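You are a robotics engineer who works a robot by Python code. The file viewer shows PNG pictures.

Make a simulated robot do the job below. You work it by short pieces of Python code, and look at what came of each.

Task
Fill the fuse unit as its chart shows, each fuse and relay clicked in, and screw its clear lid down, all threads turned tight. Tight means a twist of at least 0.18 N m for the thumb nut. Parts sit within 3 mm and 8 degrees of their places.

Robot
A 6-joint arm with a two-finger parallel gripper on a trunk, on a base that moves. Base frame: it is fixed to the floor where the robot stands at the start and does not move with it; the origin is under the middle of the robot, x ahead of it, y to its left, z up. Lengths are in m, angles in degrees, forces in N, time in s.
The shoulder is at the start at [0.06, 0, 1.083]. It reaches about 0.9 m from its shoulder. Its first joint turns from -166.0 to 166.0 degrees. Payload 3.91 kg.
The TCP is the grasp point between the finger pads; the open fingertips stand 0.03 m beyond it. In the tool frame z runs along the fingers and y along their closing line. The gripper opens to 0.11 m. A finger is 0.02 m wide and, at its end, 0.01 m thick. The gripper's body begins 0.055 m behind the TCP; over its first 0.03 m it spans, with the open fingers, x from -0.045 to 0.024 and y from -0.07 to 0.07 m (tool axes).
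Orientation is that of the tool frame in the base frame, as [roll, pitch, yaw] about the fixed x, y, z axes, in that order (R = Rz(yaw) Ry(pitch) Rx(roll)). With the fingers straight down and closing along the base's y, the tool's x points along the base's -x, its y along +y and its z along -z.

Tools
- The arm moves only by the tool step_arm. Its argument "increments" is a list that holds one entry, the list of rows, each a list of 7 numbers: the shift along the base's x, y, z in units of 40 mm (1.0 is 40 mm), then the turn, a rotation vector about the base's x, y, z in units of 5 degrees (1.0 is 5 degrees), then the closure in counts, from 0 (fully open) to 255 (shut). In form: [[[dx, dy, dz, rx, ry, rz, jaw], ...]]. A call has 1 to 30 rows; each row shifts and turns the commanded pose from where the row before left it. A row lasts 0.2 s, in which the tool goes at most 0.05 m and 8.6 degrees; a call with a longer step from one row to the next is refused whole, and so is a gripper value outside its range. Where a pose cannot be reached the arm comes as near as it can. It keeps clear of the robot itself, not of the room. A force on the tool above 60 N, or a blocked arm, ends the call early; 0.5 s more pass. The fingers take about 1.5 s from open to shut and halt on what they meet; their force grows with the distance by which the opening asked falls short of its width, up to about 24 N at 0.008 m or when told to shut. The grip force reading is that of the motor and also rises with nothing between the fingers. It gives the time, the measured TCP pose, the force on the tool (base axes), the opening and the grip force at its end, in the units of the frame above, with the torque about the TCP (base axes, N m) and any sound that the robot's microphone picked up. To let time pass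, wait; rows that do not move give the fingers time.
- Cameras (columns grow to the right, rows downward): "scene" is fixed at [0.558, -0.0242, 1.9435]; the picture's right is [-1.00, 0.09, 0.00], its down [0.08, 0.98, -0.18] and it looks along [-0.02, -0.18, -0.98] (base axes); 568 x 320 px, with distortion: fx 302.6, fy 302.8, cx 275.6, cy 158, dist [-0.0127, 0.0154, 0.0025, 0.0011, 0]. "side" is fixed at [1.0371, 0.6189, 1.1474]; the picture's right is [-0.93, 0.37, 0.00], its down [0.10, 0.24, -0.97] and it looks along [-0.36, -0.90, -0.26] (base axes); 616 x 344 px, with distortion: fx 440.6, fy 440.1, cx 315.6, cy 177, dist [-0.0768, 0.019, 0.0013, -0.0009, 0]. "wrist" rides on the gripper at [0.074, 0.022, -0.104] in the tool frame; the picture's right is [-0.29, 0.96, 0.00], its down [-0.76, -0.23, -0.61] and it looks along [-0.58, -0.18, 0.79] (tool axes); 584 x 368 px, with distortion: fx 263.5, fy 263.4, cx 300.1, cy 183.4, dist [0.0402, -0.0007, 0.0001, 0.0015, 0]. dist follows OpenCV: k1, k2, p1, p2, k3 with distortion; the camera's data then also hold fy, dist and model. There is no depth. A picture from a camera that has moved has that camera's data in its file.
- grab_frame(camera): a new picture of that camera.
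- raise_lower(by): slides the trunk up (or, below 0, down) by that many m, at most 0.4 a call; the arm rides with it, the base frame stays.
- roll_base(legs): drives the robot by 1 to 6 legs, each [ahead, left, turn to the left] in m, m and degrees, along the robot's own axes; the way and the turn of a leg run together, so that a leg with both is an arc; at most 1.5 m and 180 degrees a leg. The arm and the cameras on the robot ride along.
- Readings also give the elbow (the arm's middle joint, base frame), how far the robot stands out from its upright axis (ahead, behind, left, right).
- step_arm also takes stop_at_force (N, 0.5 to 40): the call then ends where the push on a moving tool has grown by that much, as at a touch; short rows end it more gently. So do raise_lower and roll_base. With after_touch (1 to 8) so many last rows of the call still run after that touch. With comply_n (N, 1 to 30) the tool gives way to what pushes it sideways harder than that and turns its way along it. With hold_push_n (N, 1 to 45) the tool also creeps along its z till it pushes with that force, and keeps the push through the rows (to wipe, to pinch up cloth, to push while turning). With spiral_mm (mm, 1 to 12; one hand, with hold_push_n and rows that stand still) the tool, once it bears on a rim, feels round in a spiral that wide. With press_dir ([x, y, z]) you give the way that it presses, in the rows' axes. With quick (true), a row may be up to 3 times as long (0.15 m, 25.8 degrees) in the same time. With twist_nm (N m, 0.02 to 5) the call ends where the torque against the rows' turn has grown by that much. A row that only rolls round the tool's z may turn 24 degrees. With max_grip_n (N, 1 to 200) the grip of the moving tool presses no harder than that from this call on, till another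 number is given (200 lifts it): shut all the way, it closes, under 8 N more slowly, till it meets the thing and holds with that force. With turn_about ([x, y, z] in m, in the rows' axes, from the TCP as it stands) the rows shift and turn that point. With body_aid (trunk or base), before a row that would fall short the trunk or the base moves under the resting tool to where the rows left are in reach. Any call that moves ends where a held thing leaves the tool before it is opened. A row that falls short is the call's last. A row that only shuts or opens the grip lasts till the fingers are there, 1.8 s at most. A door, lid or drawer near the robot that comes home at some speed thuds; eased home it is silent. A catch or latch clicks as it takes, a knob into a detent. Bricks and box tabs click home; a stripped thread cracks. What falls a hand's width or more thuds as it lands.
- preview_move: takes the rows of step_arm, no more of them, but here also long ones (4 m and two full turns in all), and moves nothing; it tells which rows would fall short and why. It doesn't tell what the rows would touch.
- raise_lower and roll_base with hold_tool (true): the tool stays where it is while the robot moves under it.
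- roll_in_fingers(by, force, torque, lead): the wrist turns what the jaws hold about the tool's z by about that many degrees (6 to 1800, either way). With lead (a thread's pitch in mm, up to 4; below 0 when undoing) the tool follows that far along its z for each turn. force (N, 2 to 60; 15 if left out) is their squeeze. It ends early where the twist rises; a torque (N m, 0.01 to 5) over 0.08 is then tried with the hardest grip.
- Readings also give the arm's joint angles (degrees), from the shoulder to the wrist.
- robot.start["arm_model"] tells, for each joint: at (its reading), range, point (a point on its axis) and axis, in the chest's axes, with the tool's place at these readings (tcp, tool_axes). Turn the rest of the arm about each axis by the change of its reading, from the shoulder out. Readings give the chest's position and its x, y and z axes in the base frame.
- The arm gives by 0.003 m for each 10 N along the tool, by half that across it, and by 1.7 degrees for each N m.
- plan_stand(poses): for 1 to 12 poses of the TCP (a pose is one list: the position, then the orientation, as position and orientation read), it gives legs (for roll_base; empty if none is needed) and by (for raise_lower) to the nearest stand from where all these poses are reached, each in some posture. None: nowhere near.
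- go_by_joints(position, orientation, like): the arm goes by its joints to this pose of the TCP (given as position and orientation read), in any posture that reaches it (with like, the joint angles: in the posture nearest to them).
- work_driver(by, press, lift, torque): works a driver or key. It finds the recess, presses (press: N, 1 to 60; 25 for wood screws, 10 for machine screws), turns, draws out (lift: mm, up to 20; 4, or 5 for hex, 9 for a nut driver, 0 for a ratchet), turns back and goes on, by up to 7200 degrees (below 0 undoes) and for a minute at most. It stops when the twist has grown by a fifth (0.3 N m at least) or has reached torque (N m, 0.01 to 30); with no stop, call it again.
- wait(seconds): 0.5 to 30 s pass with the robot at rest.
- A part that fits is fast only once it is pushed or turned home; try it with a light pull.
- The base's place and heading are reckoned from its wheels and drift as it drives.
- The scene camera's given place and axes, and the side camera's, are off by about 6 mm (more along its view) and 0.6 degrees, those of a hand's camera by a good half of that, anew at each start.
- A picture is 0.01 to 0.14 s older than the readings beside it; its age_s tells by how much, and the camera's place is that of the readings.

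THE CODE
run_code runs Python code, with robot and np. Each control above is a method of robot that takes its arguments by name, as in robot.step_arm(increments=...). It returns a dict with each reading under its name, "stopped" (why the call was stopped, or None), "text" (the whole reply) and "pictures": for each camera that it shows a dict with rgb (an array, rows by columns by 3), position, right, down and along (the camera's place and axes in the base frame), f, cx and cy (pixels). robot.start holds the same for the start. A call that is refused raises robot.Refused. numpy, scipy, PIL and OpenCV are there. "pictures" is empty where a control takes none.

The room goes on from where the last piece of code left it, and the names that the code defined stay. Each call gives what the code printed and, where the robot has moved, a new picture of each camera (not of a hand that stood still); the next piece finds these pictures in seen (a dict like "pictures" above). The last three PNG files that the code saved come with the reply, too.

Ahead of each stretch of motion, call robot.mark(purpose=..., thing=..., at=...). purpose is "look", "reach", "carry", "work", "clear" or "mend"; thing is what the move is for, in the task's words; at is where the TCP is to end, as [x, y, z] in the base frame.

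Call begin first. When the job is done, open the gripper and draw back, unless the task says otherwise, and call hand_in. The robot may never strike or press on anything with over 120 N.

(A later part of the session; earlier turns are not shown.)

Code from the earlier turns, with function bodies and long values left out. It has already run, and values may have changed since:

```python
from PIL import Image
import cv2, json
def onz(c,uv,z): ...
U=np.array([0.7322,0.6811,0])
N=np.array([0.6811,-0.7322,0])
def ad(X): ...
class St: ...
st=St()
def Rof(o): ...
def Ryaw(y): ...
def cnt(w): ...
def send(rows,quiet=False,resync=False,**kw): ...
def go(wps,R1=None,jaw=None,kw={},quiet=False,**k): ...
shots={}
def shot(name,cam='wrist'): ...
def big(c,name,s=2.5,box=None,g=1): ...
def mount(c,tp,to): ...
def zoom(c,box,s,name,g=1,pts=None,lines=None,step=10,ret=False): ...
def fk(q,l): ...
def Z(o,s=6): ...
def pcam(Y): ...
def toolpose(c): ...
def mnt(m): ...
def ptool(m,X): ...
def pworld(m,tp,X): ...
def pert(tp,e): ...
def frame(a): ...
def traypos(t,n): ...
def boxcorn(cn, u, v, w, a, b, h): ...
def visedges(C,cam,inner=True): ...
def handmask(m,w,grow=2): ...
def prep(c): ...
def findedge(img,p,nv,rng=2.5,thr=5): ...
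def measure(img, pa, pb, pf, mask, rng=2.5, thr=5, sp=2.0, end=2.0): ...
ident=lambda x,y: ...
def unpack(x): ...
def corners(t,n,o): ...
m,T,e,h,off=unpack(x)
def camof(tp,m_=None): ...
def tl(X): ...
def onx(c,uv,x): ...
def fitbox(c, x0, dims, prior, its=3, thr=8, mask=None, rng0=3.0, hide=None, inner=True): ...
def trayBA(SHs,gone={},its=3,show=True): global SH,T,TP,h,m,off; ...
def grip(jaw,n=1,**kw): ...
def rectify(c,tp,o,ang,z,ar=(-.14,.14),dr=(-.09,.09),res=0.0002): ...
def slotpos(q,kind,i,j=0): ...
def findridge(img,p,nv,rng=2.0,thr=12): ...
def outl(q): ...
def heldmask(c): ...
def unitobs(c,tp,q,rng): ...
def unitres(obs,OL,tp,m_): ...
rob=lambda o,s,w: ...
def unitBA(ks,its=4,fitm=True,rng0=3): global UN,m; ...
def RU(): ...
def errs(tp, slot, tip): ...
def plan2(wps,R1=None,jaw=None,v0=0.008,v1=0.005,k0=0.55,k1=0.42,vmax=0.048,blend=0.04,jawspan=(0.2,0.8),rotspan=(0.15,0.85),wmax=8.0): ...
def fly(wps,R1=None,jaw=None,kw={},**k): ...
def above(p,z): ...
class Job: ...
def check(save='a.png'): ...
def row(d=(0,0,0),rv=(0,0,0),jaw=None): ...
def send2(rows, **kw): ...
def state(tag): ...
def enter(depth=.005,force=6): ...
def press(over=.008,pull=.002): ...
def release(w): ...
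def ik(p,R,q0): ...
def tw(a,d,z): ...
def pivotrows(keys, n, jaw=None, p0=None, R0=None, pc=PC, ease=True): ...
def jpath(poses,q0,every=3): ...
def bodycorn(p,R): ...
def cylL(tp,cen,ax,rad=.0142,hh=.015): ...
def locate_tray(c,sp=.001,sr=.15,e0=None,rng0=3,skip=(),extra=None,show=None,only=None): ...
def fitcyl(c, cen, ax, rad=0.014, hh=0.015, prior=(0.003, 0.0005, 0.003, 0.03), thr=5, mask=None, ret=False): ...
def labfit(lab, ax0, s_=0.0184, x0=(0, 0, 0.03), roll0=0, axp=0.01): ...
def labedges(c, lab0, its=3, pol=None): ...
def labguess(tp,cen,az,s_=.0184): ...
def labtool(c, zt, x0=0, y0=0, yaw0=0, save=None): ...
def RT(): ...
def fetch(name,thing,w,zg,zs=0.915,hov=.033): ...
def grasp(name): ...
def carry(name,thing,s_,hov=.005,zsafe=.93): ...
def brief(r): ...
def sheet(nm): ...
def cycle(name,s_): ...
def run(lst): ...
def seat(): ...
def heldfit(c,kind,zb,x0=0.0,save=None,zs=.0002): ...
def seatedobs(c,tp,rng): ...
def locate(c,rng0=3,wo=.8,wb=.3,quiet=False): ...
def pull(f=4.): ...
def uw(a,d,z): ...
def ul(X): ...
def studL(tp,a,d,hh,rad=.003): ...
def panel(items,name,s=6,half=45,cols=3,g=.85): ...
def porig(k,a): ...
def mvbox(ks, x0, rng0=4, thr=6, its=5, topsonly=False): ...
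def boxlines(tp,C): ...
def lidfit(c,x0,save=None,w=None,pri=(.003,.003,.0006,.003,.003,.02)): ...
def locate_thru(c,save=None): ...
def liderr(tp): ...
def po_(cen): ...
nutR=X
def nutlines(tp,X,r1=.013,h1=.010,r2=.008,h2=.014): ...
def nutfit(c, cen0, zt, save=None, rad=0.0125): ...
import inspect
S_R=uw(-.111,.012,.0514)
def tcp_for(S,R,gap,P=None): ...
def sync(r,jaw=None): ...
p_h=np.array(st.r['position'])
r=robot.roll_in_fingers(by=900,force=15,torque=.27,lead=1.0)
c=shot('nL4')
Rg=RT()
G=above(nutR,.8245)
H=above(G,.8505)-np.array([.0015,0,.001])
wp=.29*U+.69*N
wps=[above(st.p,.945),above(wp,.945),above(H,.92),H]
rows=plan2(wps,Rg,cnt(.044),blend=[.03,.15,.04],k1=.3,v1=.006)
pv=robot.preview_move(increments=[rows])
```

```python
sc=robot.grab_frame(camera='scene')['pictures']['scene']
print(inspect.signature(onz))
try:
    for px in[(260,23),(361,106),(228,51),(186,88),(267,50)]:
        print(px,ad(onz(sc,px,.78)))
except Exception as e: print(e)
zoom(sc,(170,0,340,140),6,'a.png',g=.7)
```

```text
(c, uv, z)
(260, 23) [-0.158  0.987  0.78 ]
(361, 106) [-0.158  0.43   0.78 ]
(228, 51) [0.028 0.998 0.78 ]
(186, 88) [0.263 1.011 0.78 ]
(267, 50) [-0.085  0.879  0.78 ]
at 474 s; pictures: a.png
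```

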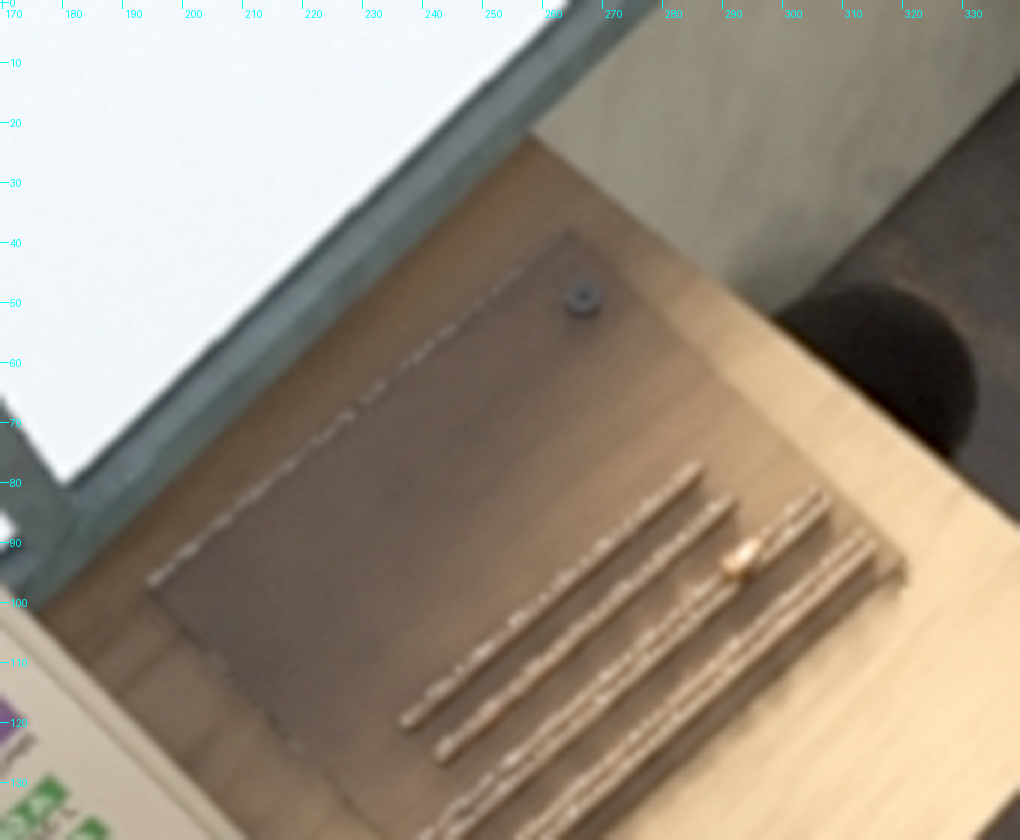

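```python
sd=robot.grab_frame(camera='side')['pictures']['side']
def ray2(c,px):
    X=onz(c,px,.5);P=np.array(c['position']);return np.array([P@N,P[2]]),np.array([(X-P)@N,(X-P)[2]])
def prof(c,p0,p1,n=60):
    pts=np.linspace(p0,p1,n);return pts
zoom(sd,(240,100,360,200),8,'a.png',g=.7)
zoom(sd,(0,210,130,320),8,'b.png',g=.7)
```

```text
at 474 s; pictures: a.png, b.png
```

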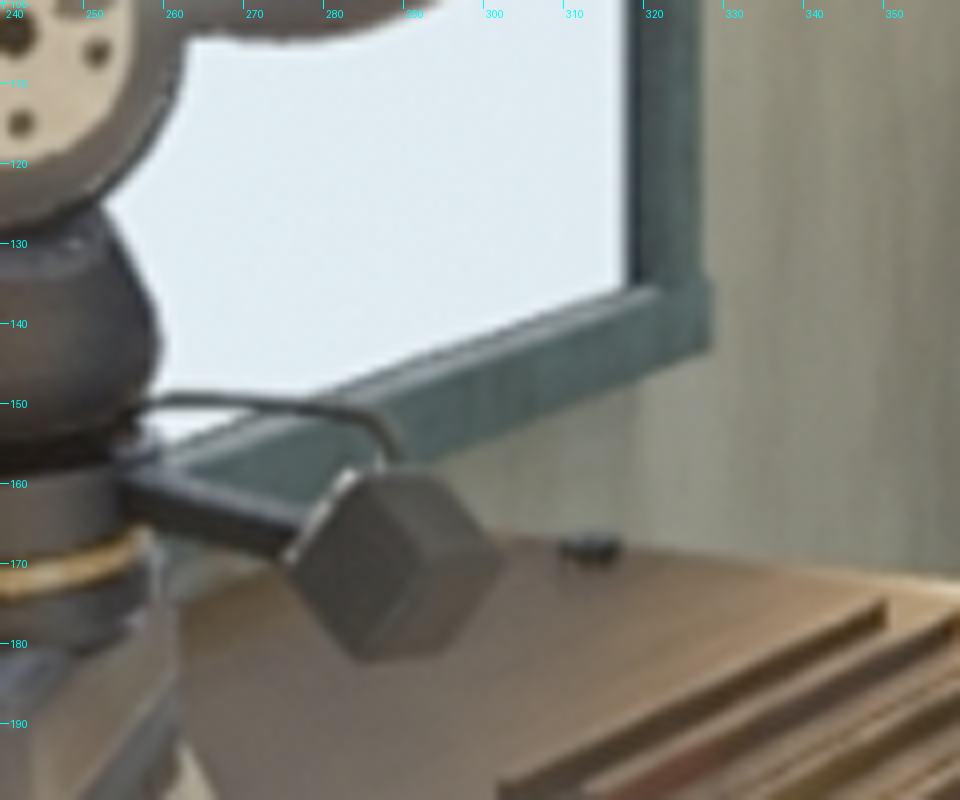

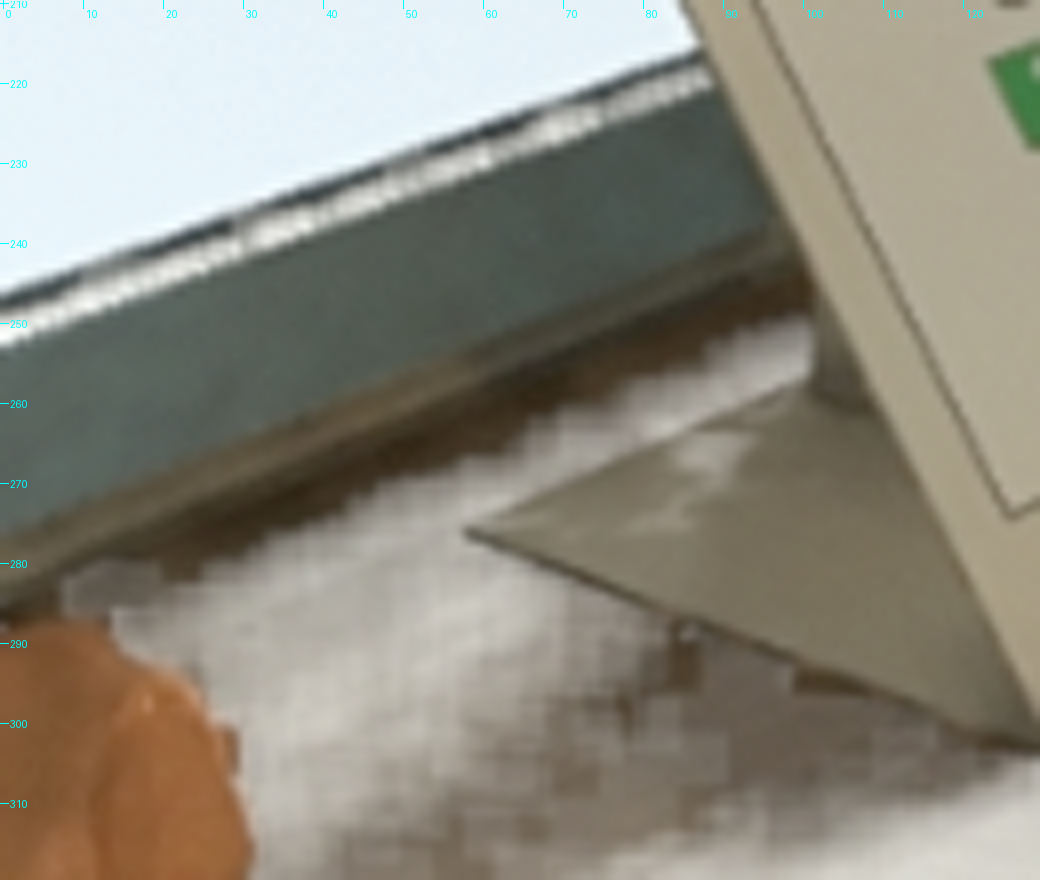

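```python
def isect(a,b):
    (P,d),(Q,e)=a,b;t=np.linalg.solve(np.c_[d,-e],Q-P);return np.round(P+d*t[0],3)
print('lower front',isect(ray2(sd,(50,255.5)),ray2(sc,(230,49))),isect(ray2(sd,(310,150)),ray2(sc,(257,22))))
print('upper back',isect(ray2(sd,(50,228)),ray2(sc,(220,42.5))),isect(ray2(sd,(300,141)),ray2(sc,(250,13))))
print('bench back',ad(onz(sd,(40,268),.78)),ad(onz(sd,(270,172),.78)))
```

```text
lower front [0.981 0.813] [0.987 0.804]
upper back [1.01  0.851] [1.017 0.841]
bench back [0.751 1.019 0.78 ] [-0.037  0.999  0.78 ]
at 474 s; pictures: none, as the robot has not moved
```

```python
Rg=RT();G=above(nutR,.8245);H=above(G,.8505)
wps=[above(st.p,.945),above(wp,.945),above(H,.92),H]
rows=plan2(wps,Rg,cnt(.044),blend=[.03,.15,.04],k1=.3,v1=.006)
robot.mark(purpose='reach',thing='thumb nut',at=[float(v) for v in G])
r=send(rows);print(r['position'],r['orientation'],r['joint angles'])
c=shot('nR0');tp=toolpose(c)
X=(nutR-tp[0])@tp[1];print('pred in tool',np.round(X*1e3,2))
P=nutfit(c,X,X[2],'a.png')
print('nut world',tp[0]+tp[1]@P,'tilt',np.round(np.degrees(tp[1][:2,2]),2))
zoom(robot.grab_frame(camera='side')['pictures']['side'],(200,220,280,300),11,'c.png')
```

```text
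t 480.1 F [-0.6, -0.4, 1.0] w 0.0437 cmd-meas [-1.2  0.7 -1.9]
[0.5343, -0.7033, 0.8524] [179.9, 0.1, -142.2] [23.2, 80.0, 0.0, 25.3, 0.2, 74.8, -108.2]
pred in tool [-0.22  0.17 51.6 ]
  nut in tool mm [-1.42  0.85 51.6 ] hole r 3.14 60
nut world [ 0.5336 -0.7013  0.8004] tilt [0.04 0.19]
at 480 s; pictures: scene, wrist, side, a.png, c.png
```

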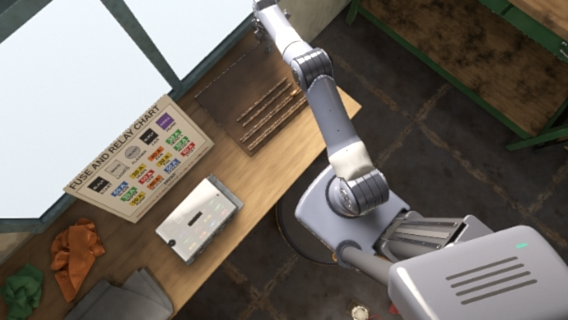

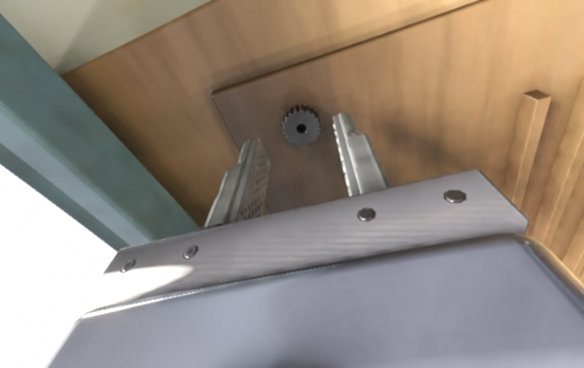

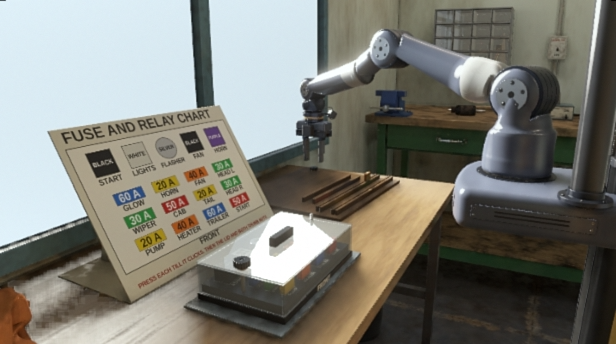

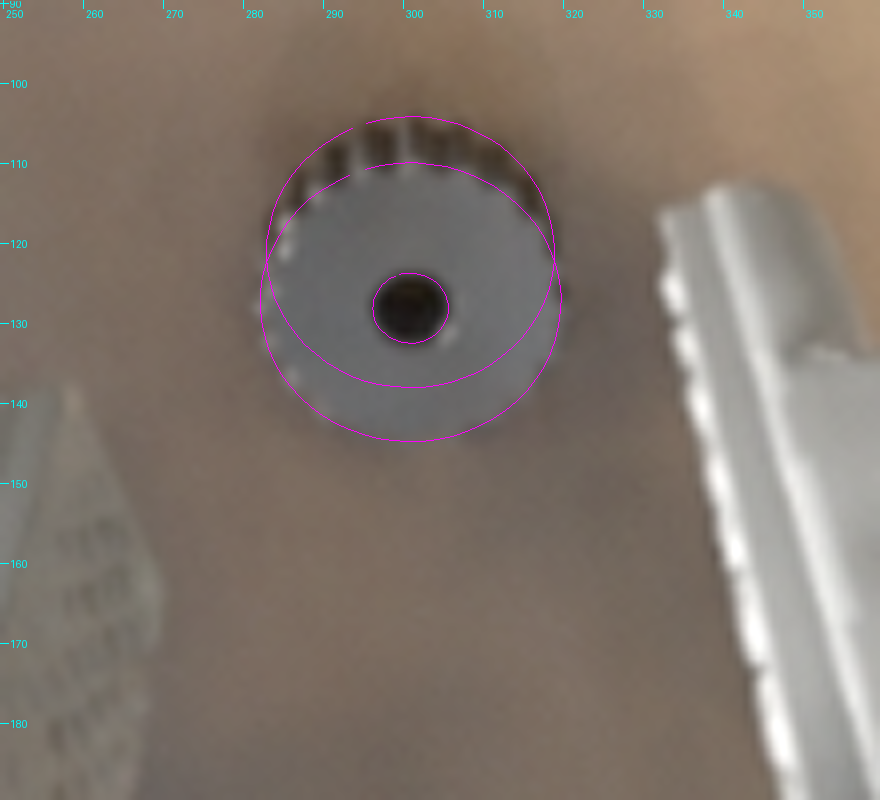

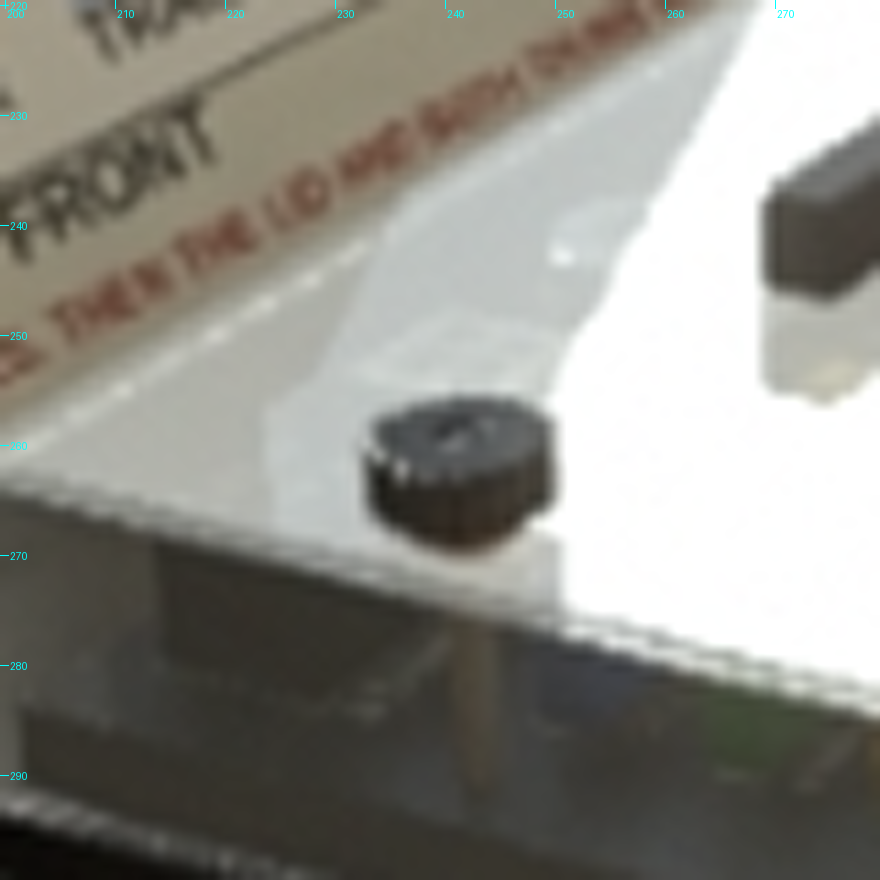

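```python
d=tp[1]@(P-np.array([-.0003,-.00035,.0236]));print(d)
dz=d[2];dxy=np.r_[d[:2],0]
rows=[row(dxy+[0,0,dz*.25]),row((0,0,dz*.32)),row((0,0,dz*.27)),row((0,0,dz*.16))]
r=send2(rows,stop_at_force=8)
if not r['stopped']:
    r=grip(255);print(r['position'],r['grasp_force'])
c=shot('nR1');Pn=nutfit(c,[-.0003,-.0003],.0236,'a.png')
```

```text
[ 0.0002  0.0017 -0.028 ]
t 482.0 F [-0.2, -0.5, -0.1] w 0.0437 cmd-meas [ 0.4 -0.3 -1.6]
t 482.7 F [-0.2, -0.8, -0.3] w 0.0246 cmd-meas [ 0.7 -0.7 -1.6]
[0.5326, -0.7002, 0.8241] 24.1
  nut in tool mm [-0.14 -0.32 23.6 ] hole r 3.12 60
at 483 s; pictures: scene, wrist, side, a.png
```

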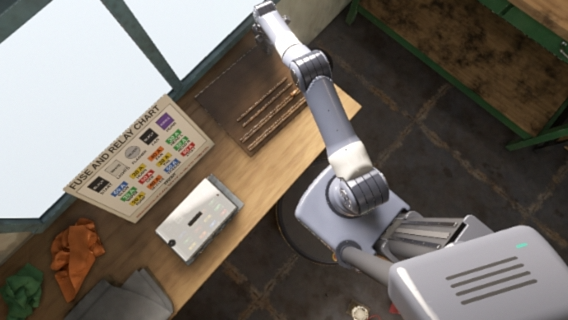

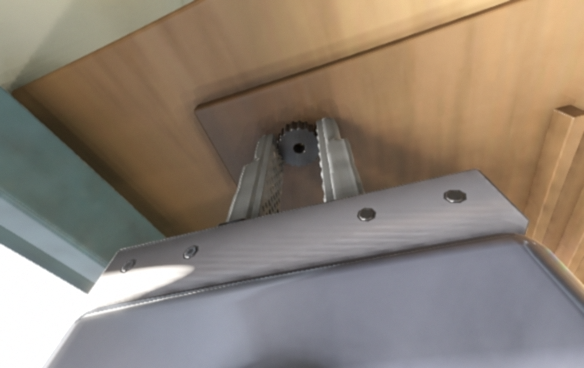

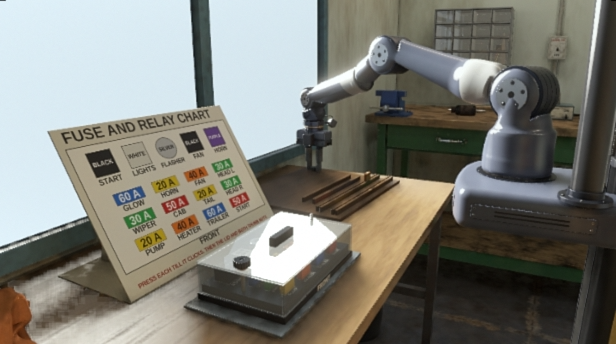

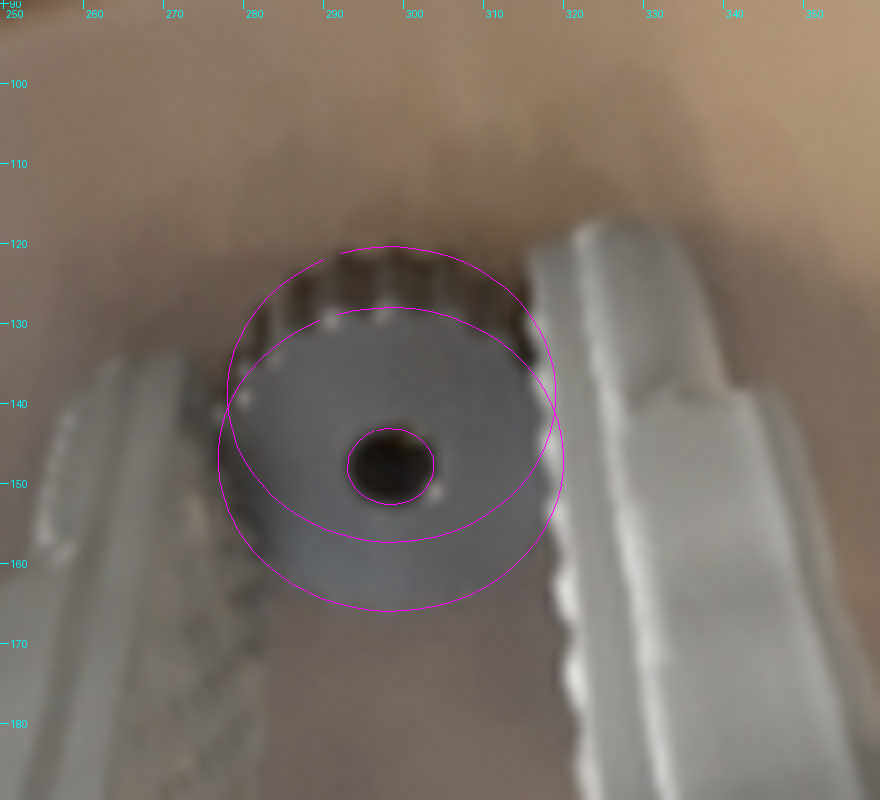

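```python
Rg=RU();H=tcp_for(S_R,Rg,.028)-np.array([.001,0,0]);print(H,ad(H))
robot.mark(purpose='carry',thing='thumb nut',at=[float(v) for v in tcp_for(S_R,Rg,-.009)])
r=fly([above(st.p,.91),above(wp,.945),above(H,.945),H],Rg,blend=[.055,.08,.012],k1=.3,v1=.006)
c=shot('nR2');tp=toolpose(c)
print(r['position'],r['orientation'],r['joint angles'],r["joints allow a turn about the tool's z of"])
Pn2=nutfit(c,Pn,.0236,None)
tp2=locate_thru(c,'a.png')
for t_ in(tp,tp2): print(pworld(m,t_,S_R), 'tool z axis',np.round(np.degrees(t_[1][:2,2]),2),'nut->stud world',np.round((S_R-(t_[0]+t_[1]@np.r_[Pn2[:2],.0376]))*1e3,2))
zoom(c,(280,95,320,135),22,'b.png',lines=studL(tp2,-.111,.012,.0514),step=5)
zoom(robot.grab_frame(camera='side')['pictures']['side'],(270,160,350,240),11,'c.png')
```

```text
[ 0.764  -0.1187  0.9284] [0.479 0.607 0.928]
t 488.1 F [0.5, 0.4, -0.4] w 0.0246 cmd-meas [ 0.3 -0.3 -1.9]
[0.7637, -0.1184, 0.9303] [179.9, 0.4, -137.8] [-41.2, 41.6, 0.0, 88.5, 0.5, 49.6, -48.6] [220.0, -120.0]
  nut in tool mm [-0.05 -0.35 23.6 ] hole r 3.15 60
  thru n 92 res 0.21 e [-0.11 -0.18 -0.16 -0.21  0.03 -0.2 ]
[297.3961 117.4879] tool z axis [0.22 0.32] nut->stud world [  0.91  -0.47 -30.17]
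[297.5801 117.8256] tool z axis [0.22 0.31] nut->stud world [  1.02  -0.28 -30.01]
at 488 s; pictures: scene, wrist, side, a.png, b.png, c.png
```

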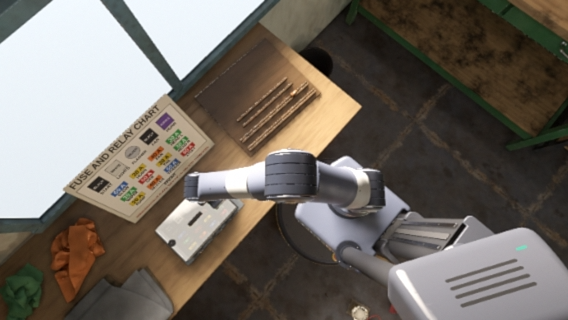

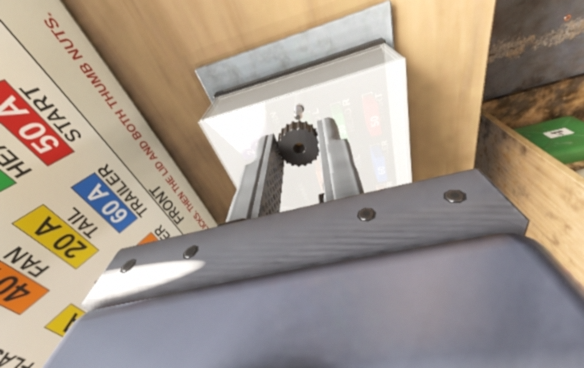

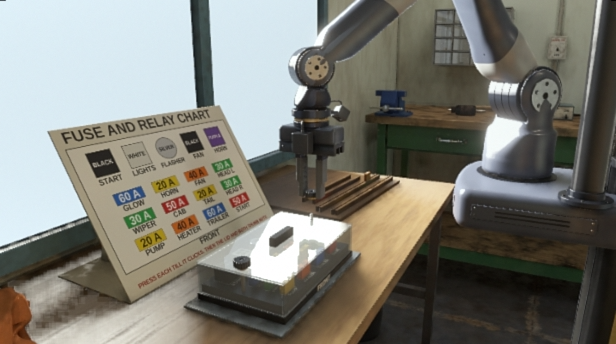

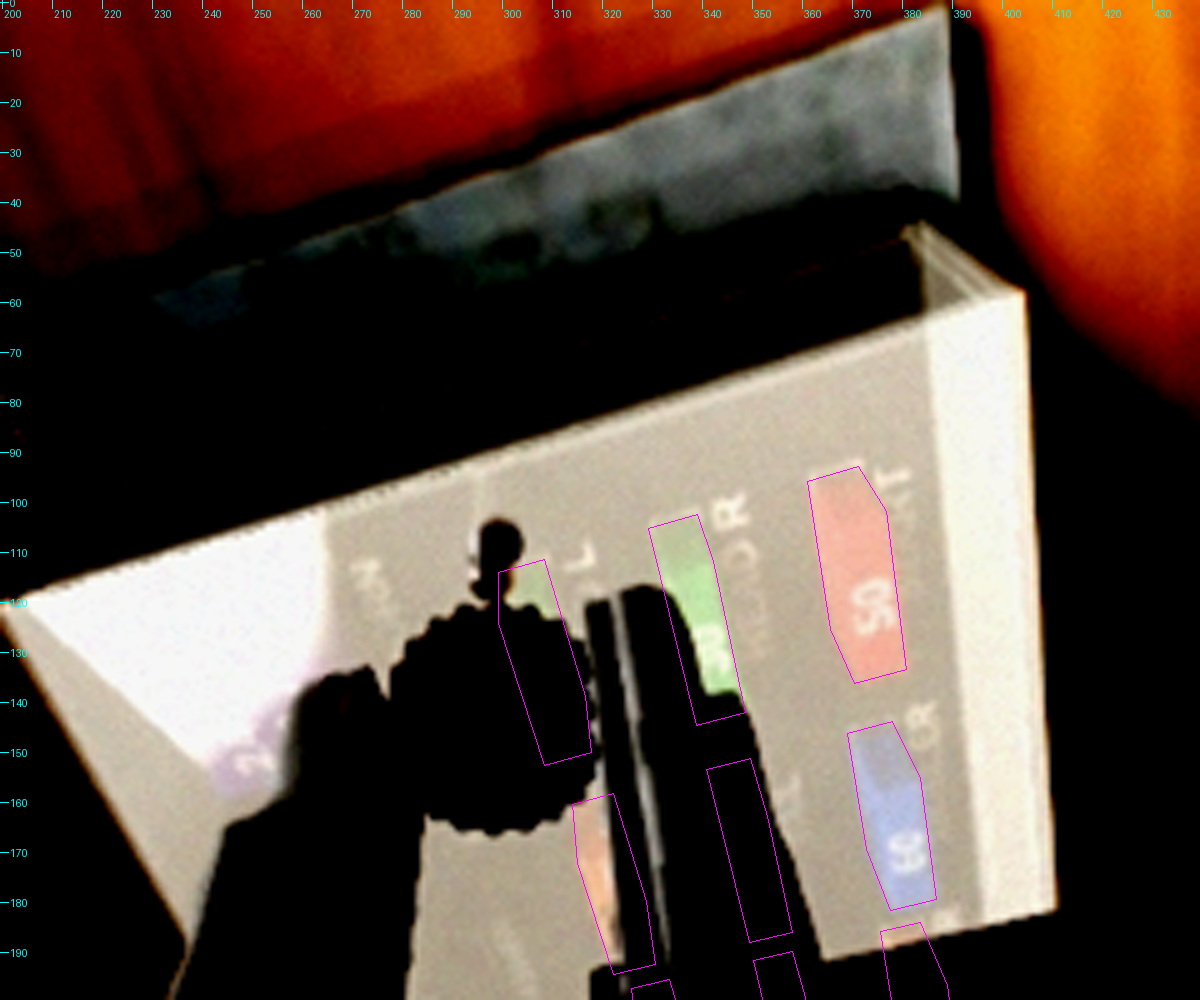

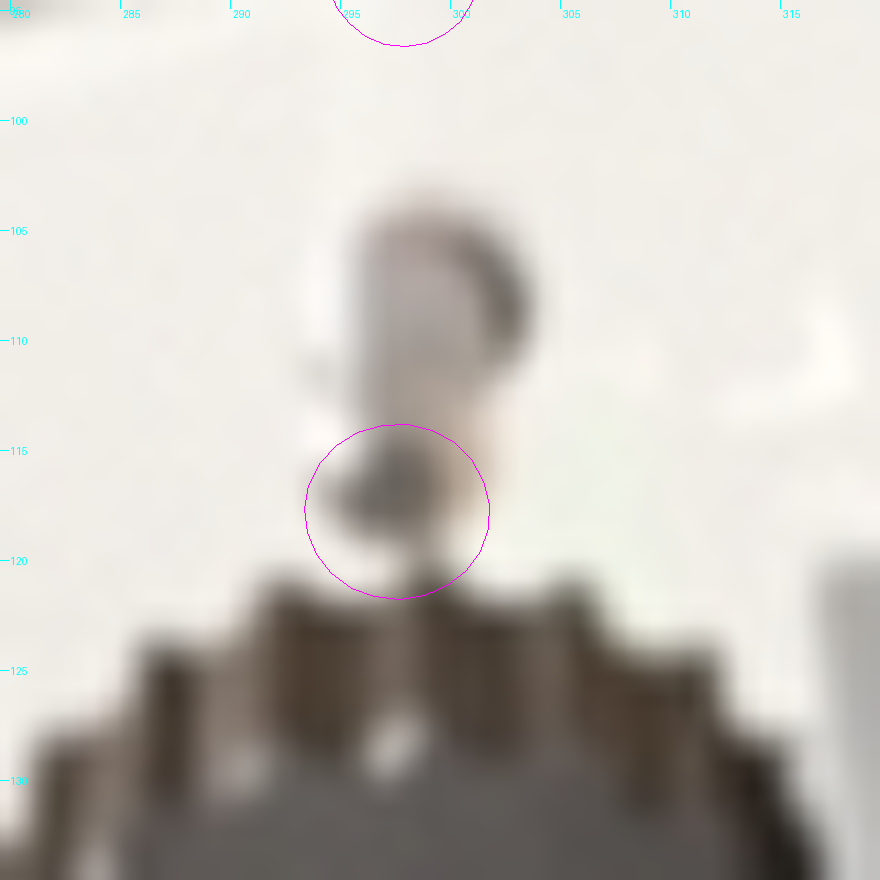

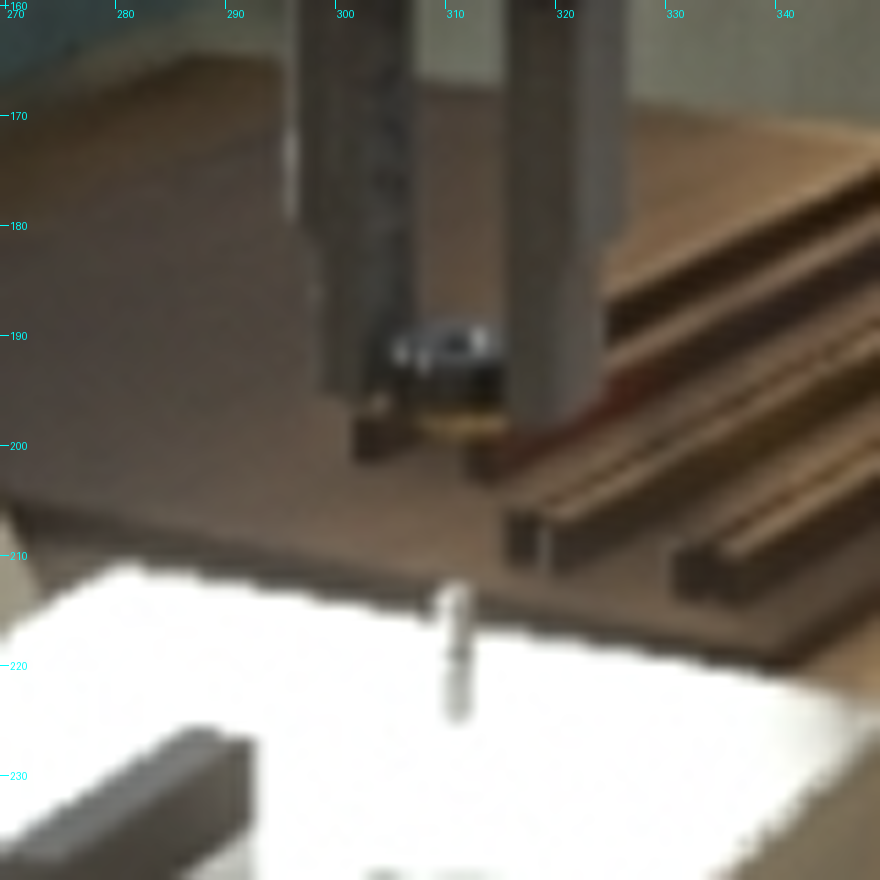

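```python
cL=shots['nL0'];tL=cL['pose']
for nm,cc,t_,px,Pq in(('L',cL,tL,(300.8,116.2),[-.00075,-.00033]),('R',c,tp2,(297.6,115.45),Pn2[:2])):
    X=onz(camof(t_),px,S_R[2]);print(nm,ul(X),'nut->stud',np.round((X-(t_[0]+t_[1]@np.r_[Pq,.0376]))*1e3,2))
A=cv2.resize(cL['rgb'][98:126,288:314],None,fx=20,fy=20,interpolation=cv2.INTER_CUBIC);B=cv2.resize(c['rgb'][98:126,285:311],None,fx=20,fy=20,interpolation=cv2.INTER_CUBIC)
Image.fromarray(np.hstack([A,B])).save('a.png')
print(cL['rgb'][101:123,299:303].mean((1,2)).astype(int));print(c['rgb'][101:123,296:300].mean((1,2)).astype(int))
print(seen.keys(),[k for k in shots][-25:])
```

```text
L [0.1112 0.0117 0.0514] nut->stud [ -1.76   0.62 -29.9 ]
R [-0.1127  0.0115  0.0514] nut->stud [ -0.59  -1.01 -30.01]
[225 225 223 215 193 154 137 142 144 142 145 145 142 141 141 124 101  90 110 169 217 202]
[240 238 229 208 178 171 175 174 171 167 163 163 163 161 139 119 109 120 156 185 162 111]
dict_keys(['scene', 'wrist', 'side']) ['u_green3', 'a_red2', 'g_red2', 'h_red2', 'e_red2', 'p_red2', 'u_red2', 'a_lid', 'g_lid', 'l1', 'l2', 'l3', 'l4', 'l5', 'l6', 'a_nutL', 'g_nutL', 'nL0', 'nL1', 'nL2', 'nL3', 'nL4', 'nR0', 'nR1', 'nR2']
at 488 s; pictures: a.png
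```

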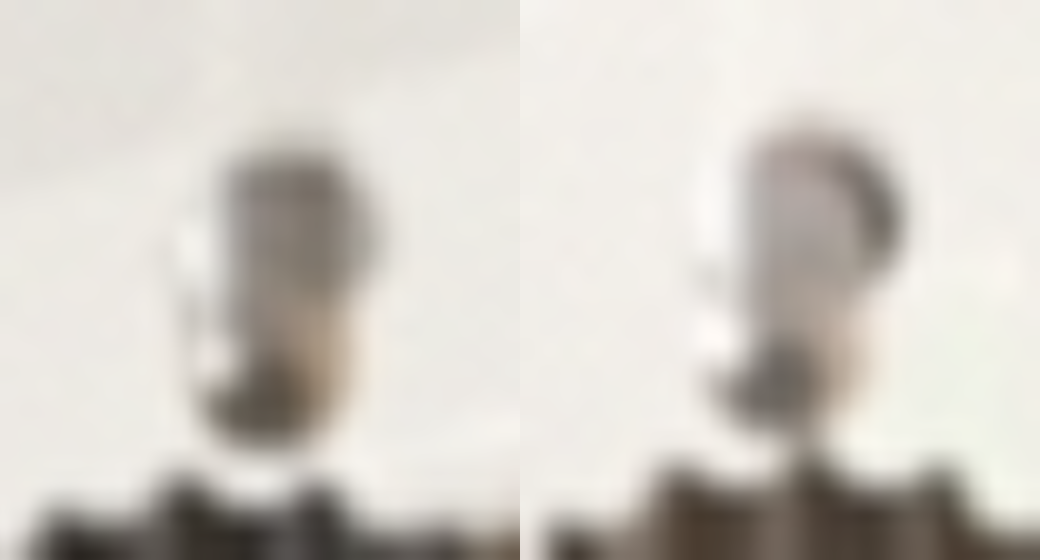

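```python
d=np.array([.0002,-.0009,0])
p_h=np.array(st.r['position']);print(p_h)
rows=[row(d*.6+[0,0,-.005]),row(d*.4+[0,0,-.005])]+[row((0,0,-.005))]*3+[row((0,0,-.003))]+[row((0,0,-.0015))]*9
r=send2(rows,stop_at_force=4)
print(r['position'],r['orientation'],r['moment'],np.round((np.array(r['position'])-p_h)*1e3,1))
c=shot('nR3');Pn3=nutfit(c,Pn,.0236,'a.png')
zoom(robot.grab_frame(camera='side')['pictures']['side'],(270,170,350,250),11,'c.png')
```

```text
[ 0.7637 -0.1184  0.9303]
t 490.9 F [0.2, 0.5, 0.1] w 0.0246 cmd-meas [ -0.6   0.6 -10.3] stopped in row 11: the force on the tool
[0.7648, -0.1202, 0.8972] [179.9, 0.5, -137.8] [0.02, -0.01, -0.02] [  1.1  -1.8 -33.1]
  nut in tool mm [-0.05 -0.3  23.6 ] hole r 3.15 60
at 491 s; pictures: scene, wrist, side, a.png, c.png
```

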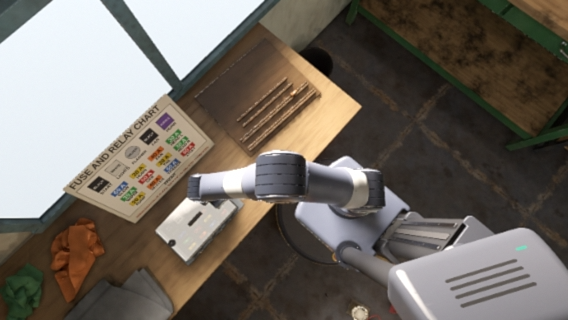

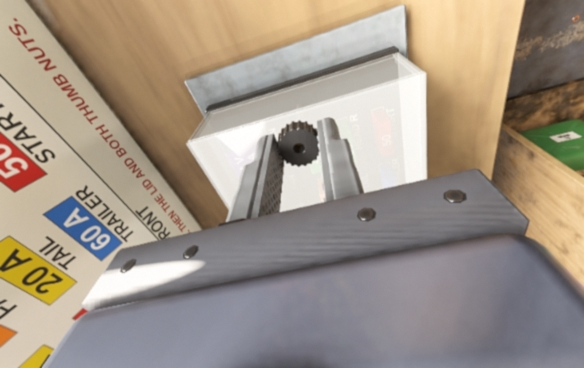

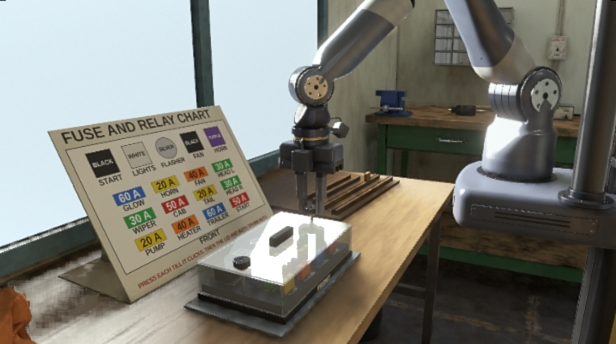

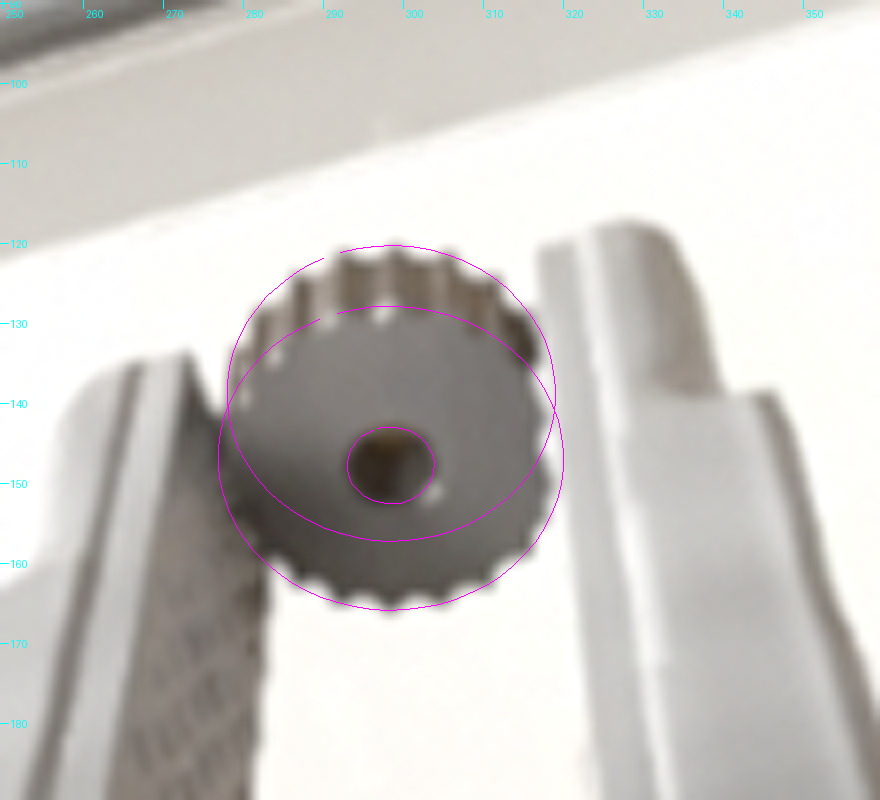

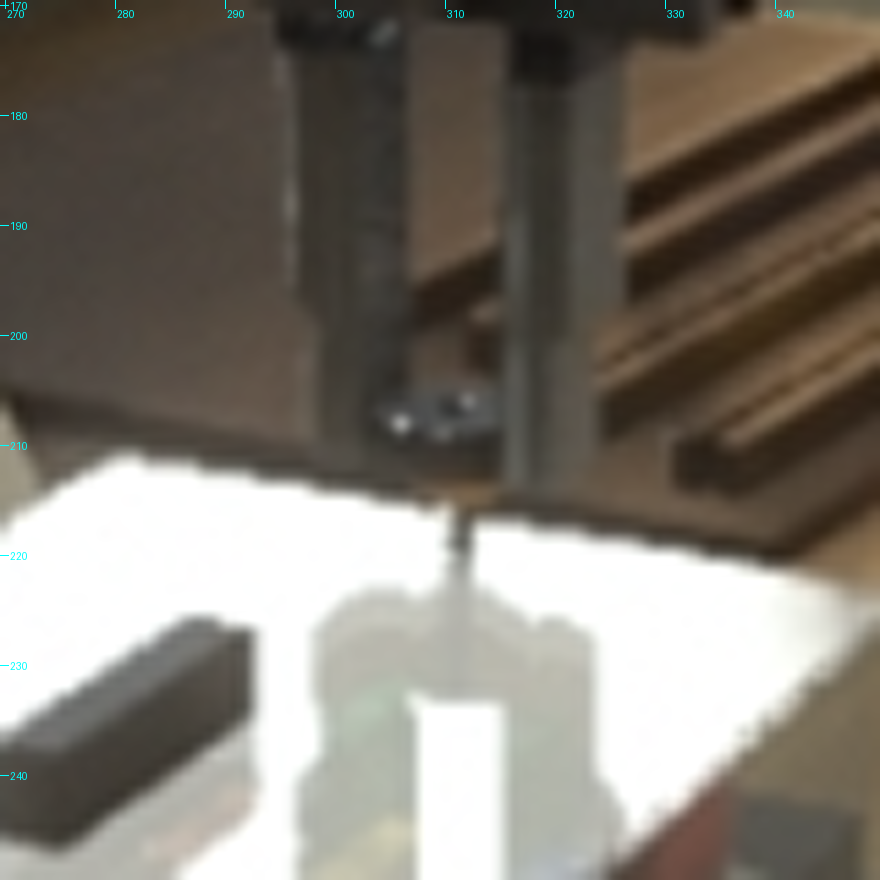

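```python
S_R2=uw(-.112,.012,.0514)
tq=toolpose(c);tq2=locate_thru(c,'a.png')
for t_ in(tq,tq2): print('nut->stud',np.round((S_R2-(t_[0]+t_[1]@np.r_[Pn3[:2],.0376]))*1e3,2))
c0=shots['nR2']
for t_ in(toolpose(c0),c0['pose']): print('hover: nut->stud',np.round((S_R2-(t_[0]+t_[1]@np.r_[Pn2[:2],.0376]))*1e3,2))
S_L2=uw(.112,.012,.0514)
for nm in('nL1',):
    c1=shots[nm];P1=nutfit(c1,[-.0005,-.0002],.0236)
    for t_ in(toolpose(c1),locate_thru(c1)): print(nm,'nut->stud',np.round((S_L2-(t_[0]+t_[1]@np.r_[P1[:2],.0376]))*1e3,2))
```

```text
FEW
nut->stud [-0.47  0.23  2.73]
nut->stud [-0.47  0.23  2.73]
hover: nut->stud [  0.17  -1.14 -30.17]
hover: nut->stud [  0.28  -0.95 -30.01]
  nut in tool mm [-0.55 -0.17 23.6 ] hole r 3.07 60
  thru n 186 res 0.21 e [ 0.51  0.39 -0.35 -0.08 -0.59 -0.39]
nL1 nut->stud [0.54 0.29 8.36]
nL1 nut->stud [ 0.   -0.1   8.72]
at 491 s; pictures: none, as the robot has not moved
```

```python
p_h=np.array(st.r['position'])
rows=[row((-.0006,.00055,-.0005))]+[row((0,0,-.0015))]*6
r=send2(rows,stop_at_force=5)
print(r['position'],r['orientation'],r['moment'],np.round((np.array(r['position'])-p_h)*1e3,1))
c=shot('nR4');Pn3=nutfit(c,Pn,.0236,'a.png')
zoom(robot.grab_frame(camera='side')['pictures']['side'],(270,170,350,250),11,'c.png')
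```

```text
t 492.7 F [0.8, 2.4, -0.6] w 0.0246 cmd-meas [-0.9 -0.2 -4.2] stopped in row 6: the force on the tool 
[0.7645, -0.1189, 0.8919] [179.9, 0.5, -137.8] [0.0, -0.08, 0.01] [-0.3  1.3 -5.3]
  nut in tool mm [ 0.05 -0.26 23.6 ] hole r 3.15 60
at 493 s; pictures: scene, wrist, side, a.png, c.png
```

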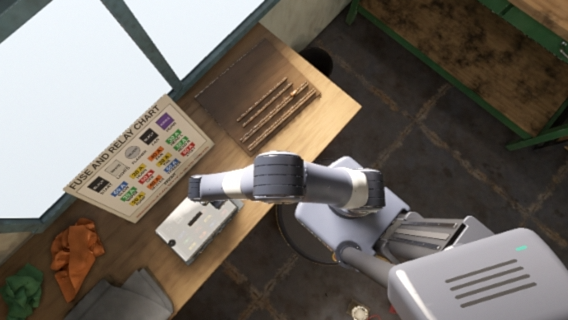

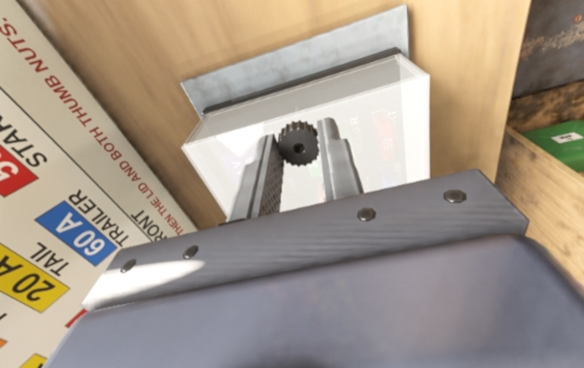

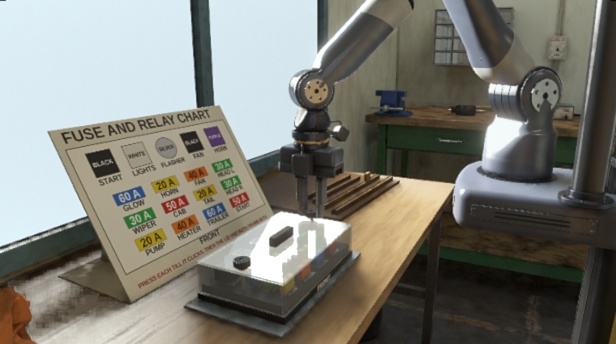

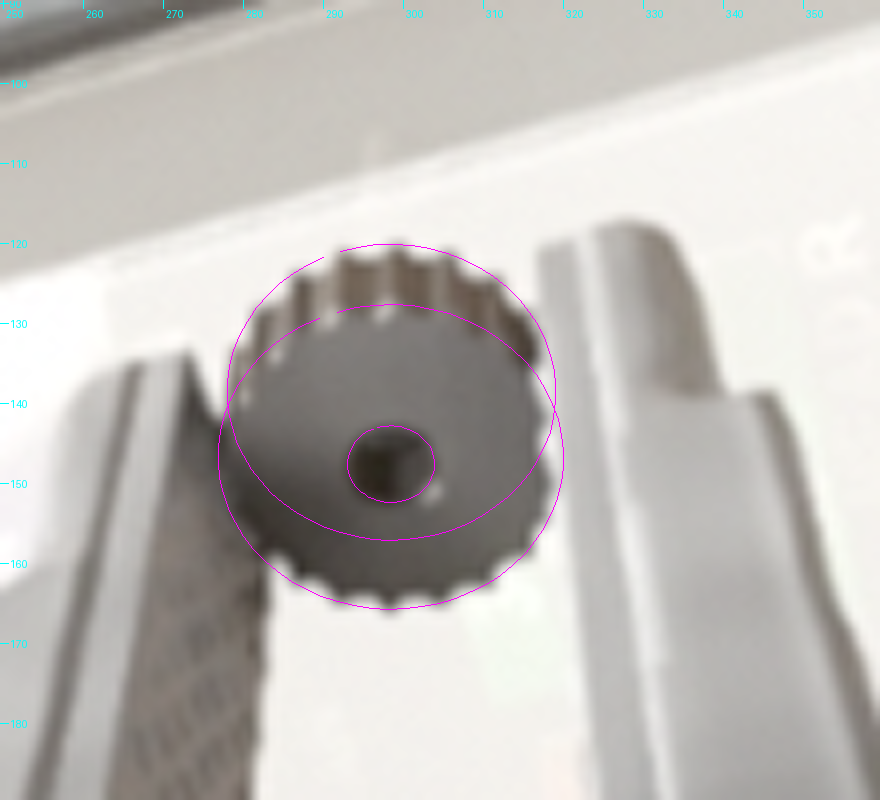

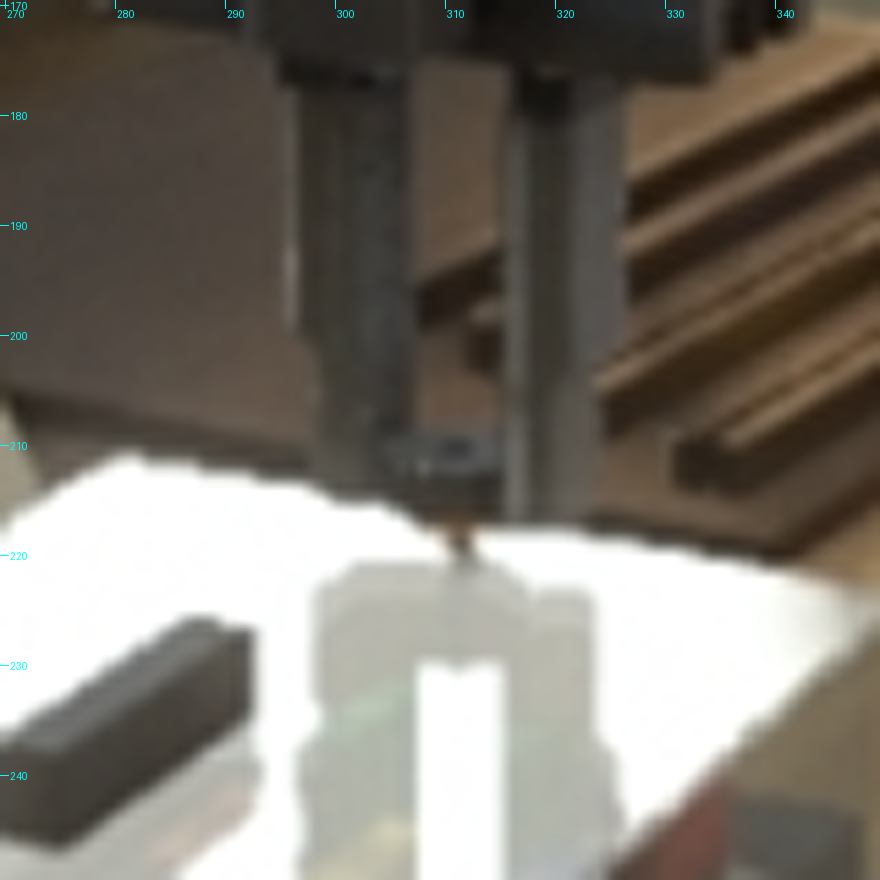

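```python
robot.mark(purpose='work',thing='thumb nut',at=[float(v) for v in np.array(st.r['position'])-[0,0,.004]])
p_h=np.array(st.r['position'])
rows=[row((.0001,.0003,0),(0,0,0)),row(rv=(0,0,-10))]+[row(rv=(0,0,-20))]*8+[row(rv=(0,0,-10))]
r=send(rows,hold_push_n=4,twist_nm=.25,resync=True)
print(r['position'],r['orientation'],r['moment'],r['joint angles'],np.round((np.array(r['position'])-p_h)*1e3,1))
if not r['stopped']:
    r=robot.roll_in_fingers(by=1800,force=15,torque=.27,lead=1.0);sync(r,cnt(r['width']))
    print(r['text']);print(np.round((np.array(r['position'])-p_h)*1e3,1))
c=shot('nR5');zoom(c,(250,90,360,190),8,'a.png',g=.8)
zoom(robot.grab_frame(camera='side')['pictures']['side'],(270,170,350,250),11,'c.png')
```

```text
t 495.3 F [-3.9, -3.2, 4.3] w 0.0246 cmd-meas [0.5 1.5 0.3]
[0.7632, -0.1203, 0.8916] [-179.9, 0.6, 42.4] [0.01, 0.01, -0.01] [-41.4, 46.5, 0.0, 88.5, -0.7, 45.4, 132.4] [-1.3 -1.4 -0.3]
time_s: 560.6
position: [0.7628, -0.1189, 0.887]
orientation: [-179.5, 0.6, 21.6]
wrist_force: [0.6, -1.3, 0.0]
mean force: [0.02, 0.07, -0.31]
moment: [0.01, 0.0, 0.01]
width: 0.0388
grasp_force: 0.1
joint angles: [-41.1, 47.0, 0.0, 88.4, 0.3, 45.3, 152.1]
elbow: [0.5524, -0.0989, 1.3534]
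trunk travel left (down, up): [-0.523, 0.067]
robot x, y, heading: [0.2673, -0.0284, -47.2]
stands out: [0.477, 0.296, 0.388, 0.296]
chest position: [0.2673, -0.0277, 1.0834]
chest axes: [[0.68, -0.7332, -0.0006], [0.7332, 0.68, -0.0012], [0.0013, 0.0004, 1.0]]
fingers rolled: 1100.0
strokes: 7
[-1.7  0.  -4.9]
at 561 s; pictures: scene, wrist, side, a.png, c.png
```

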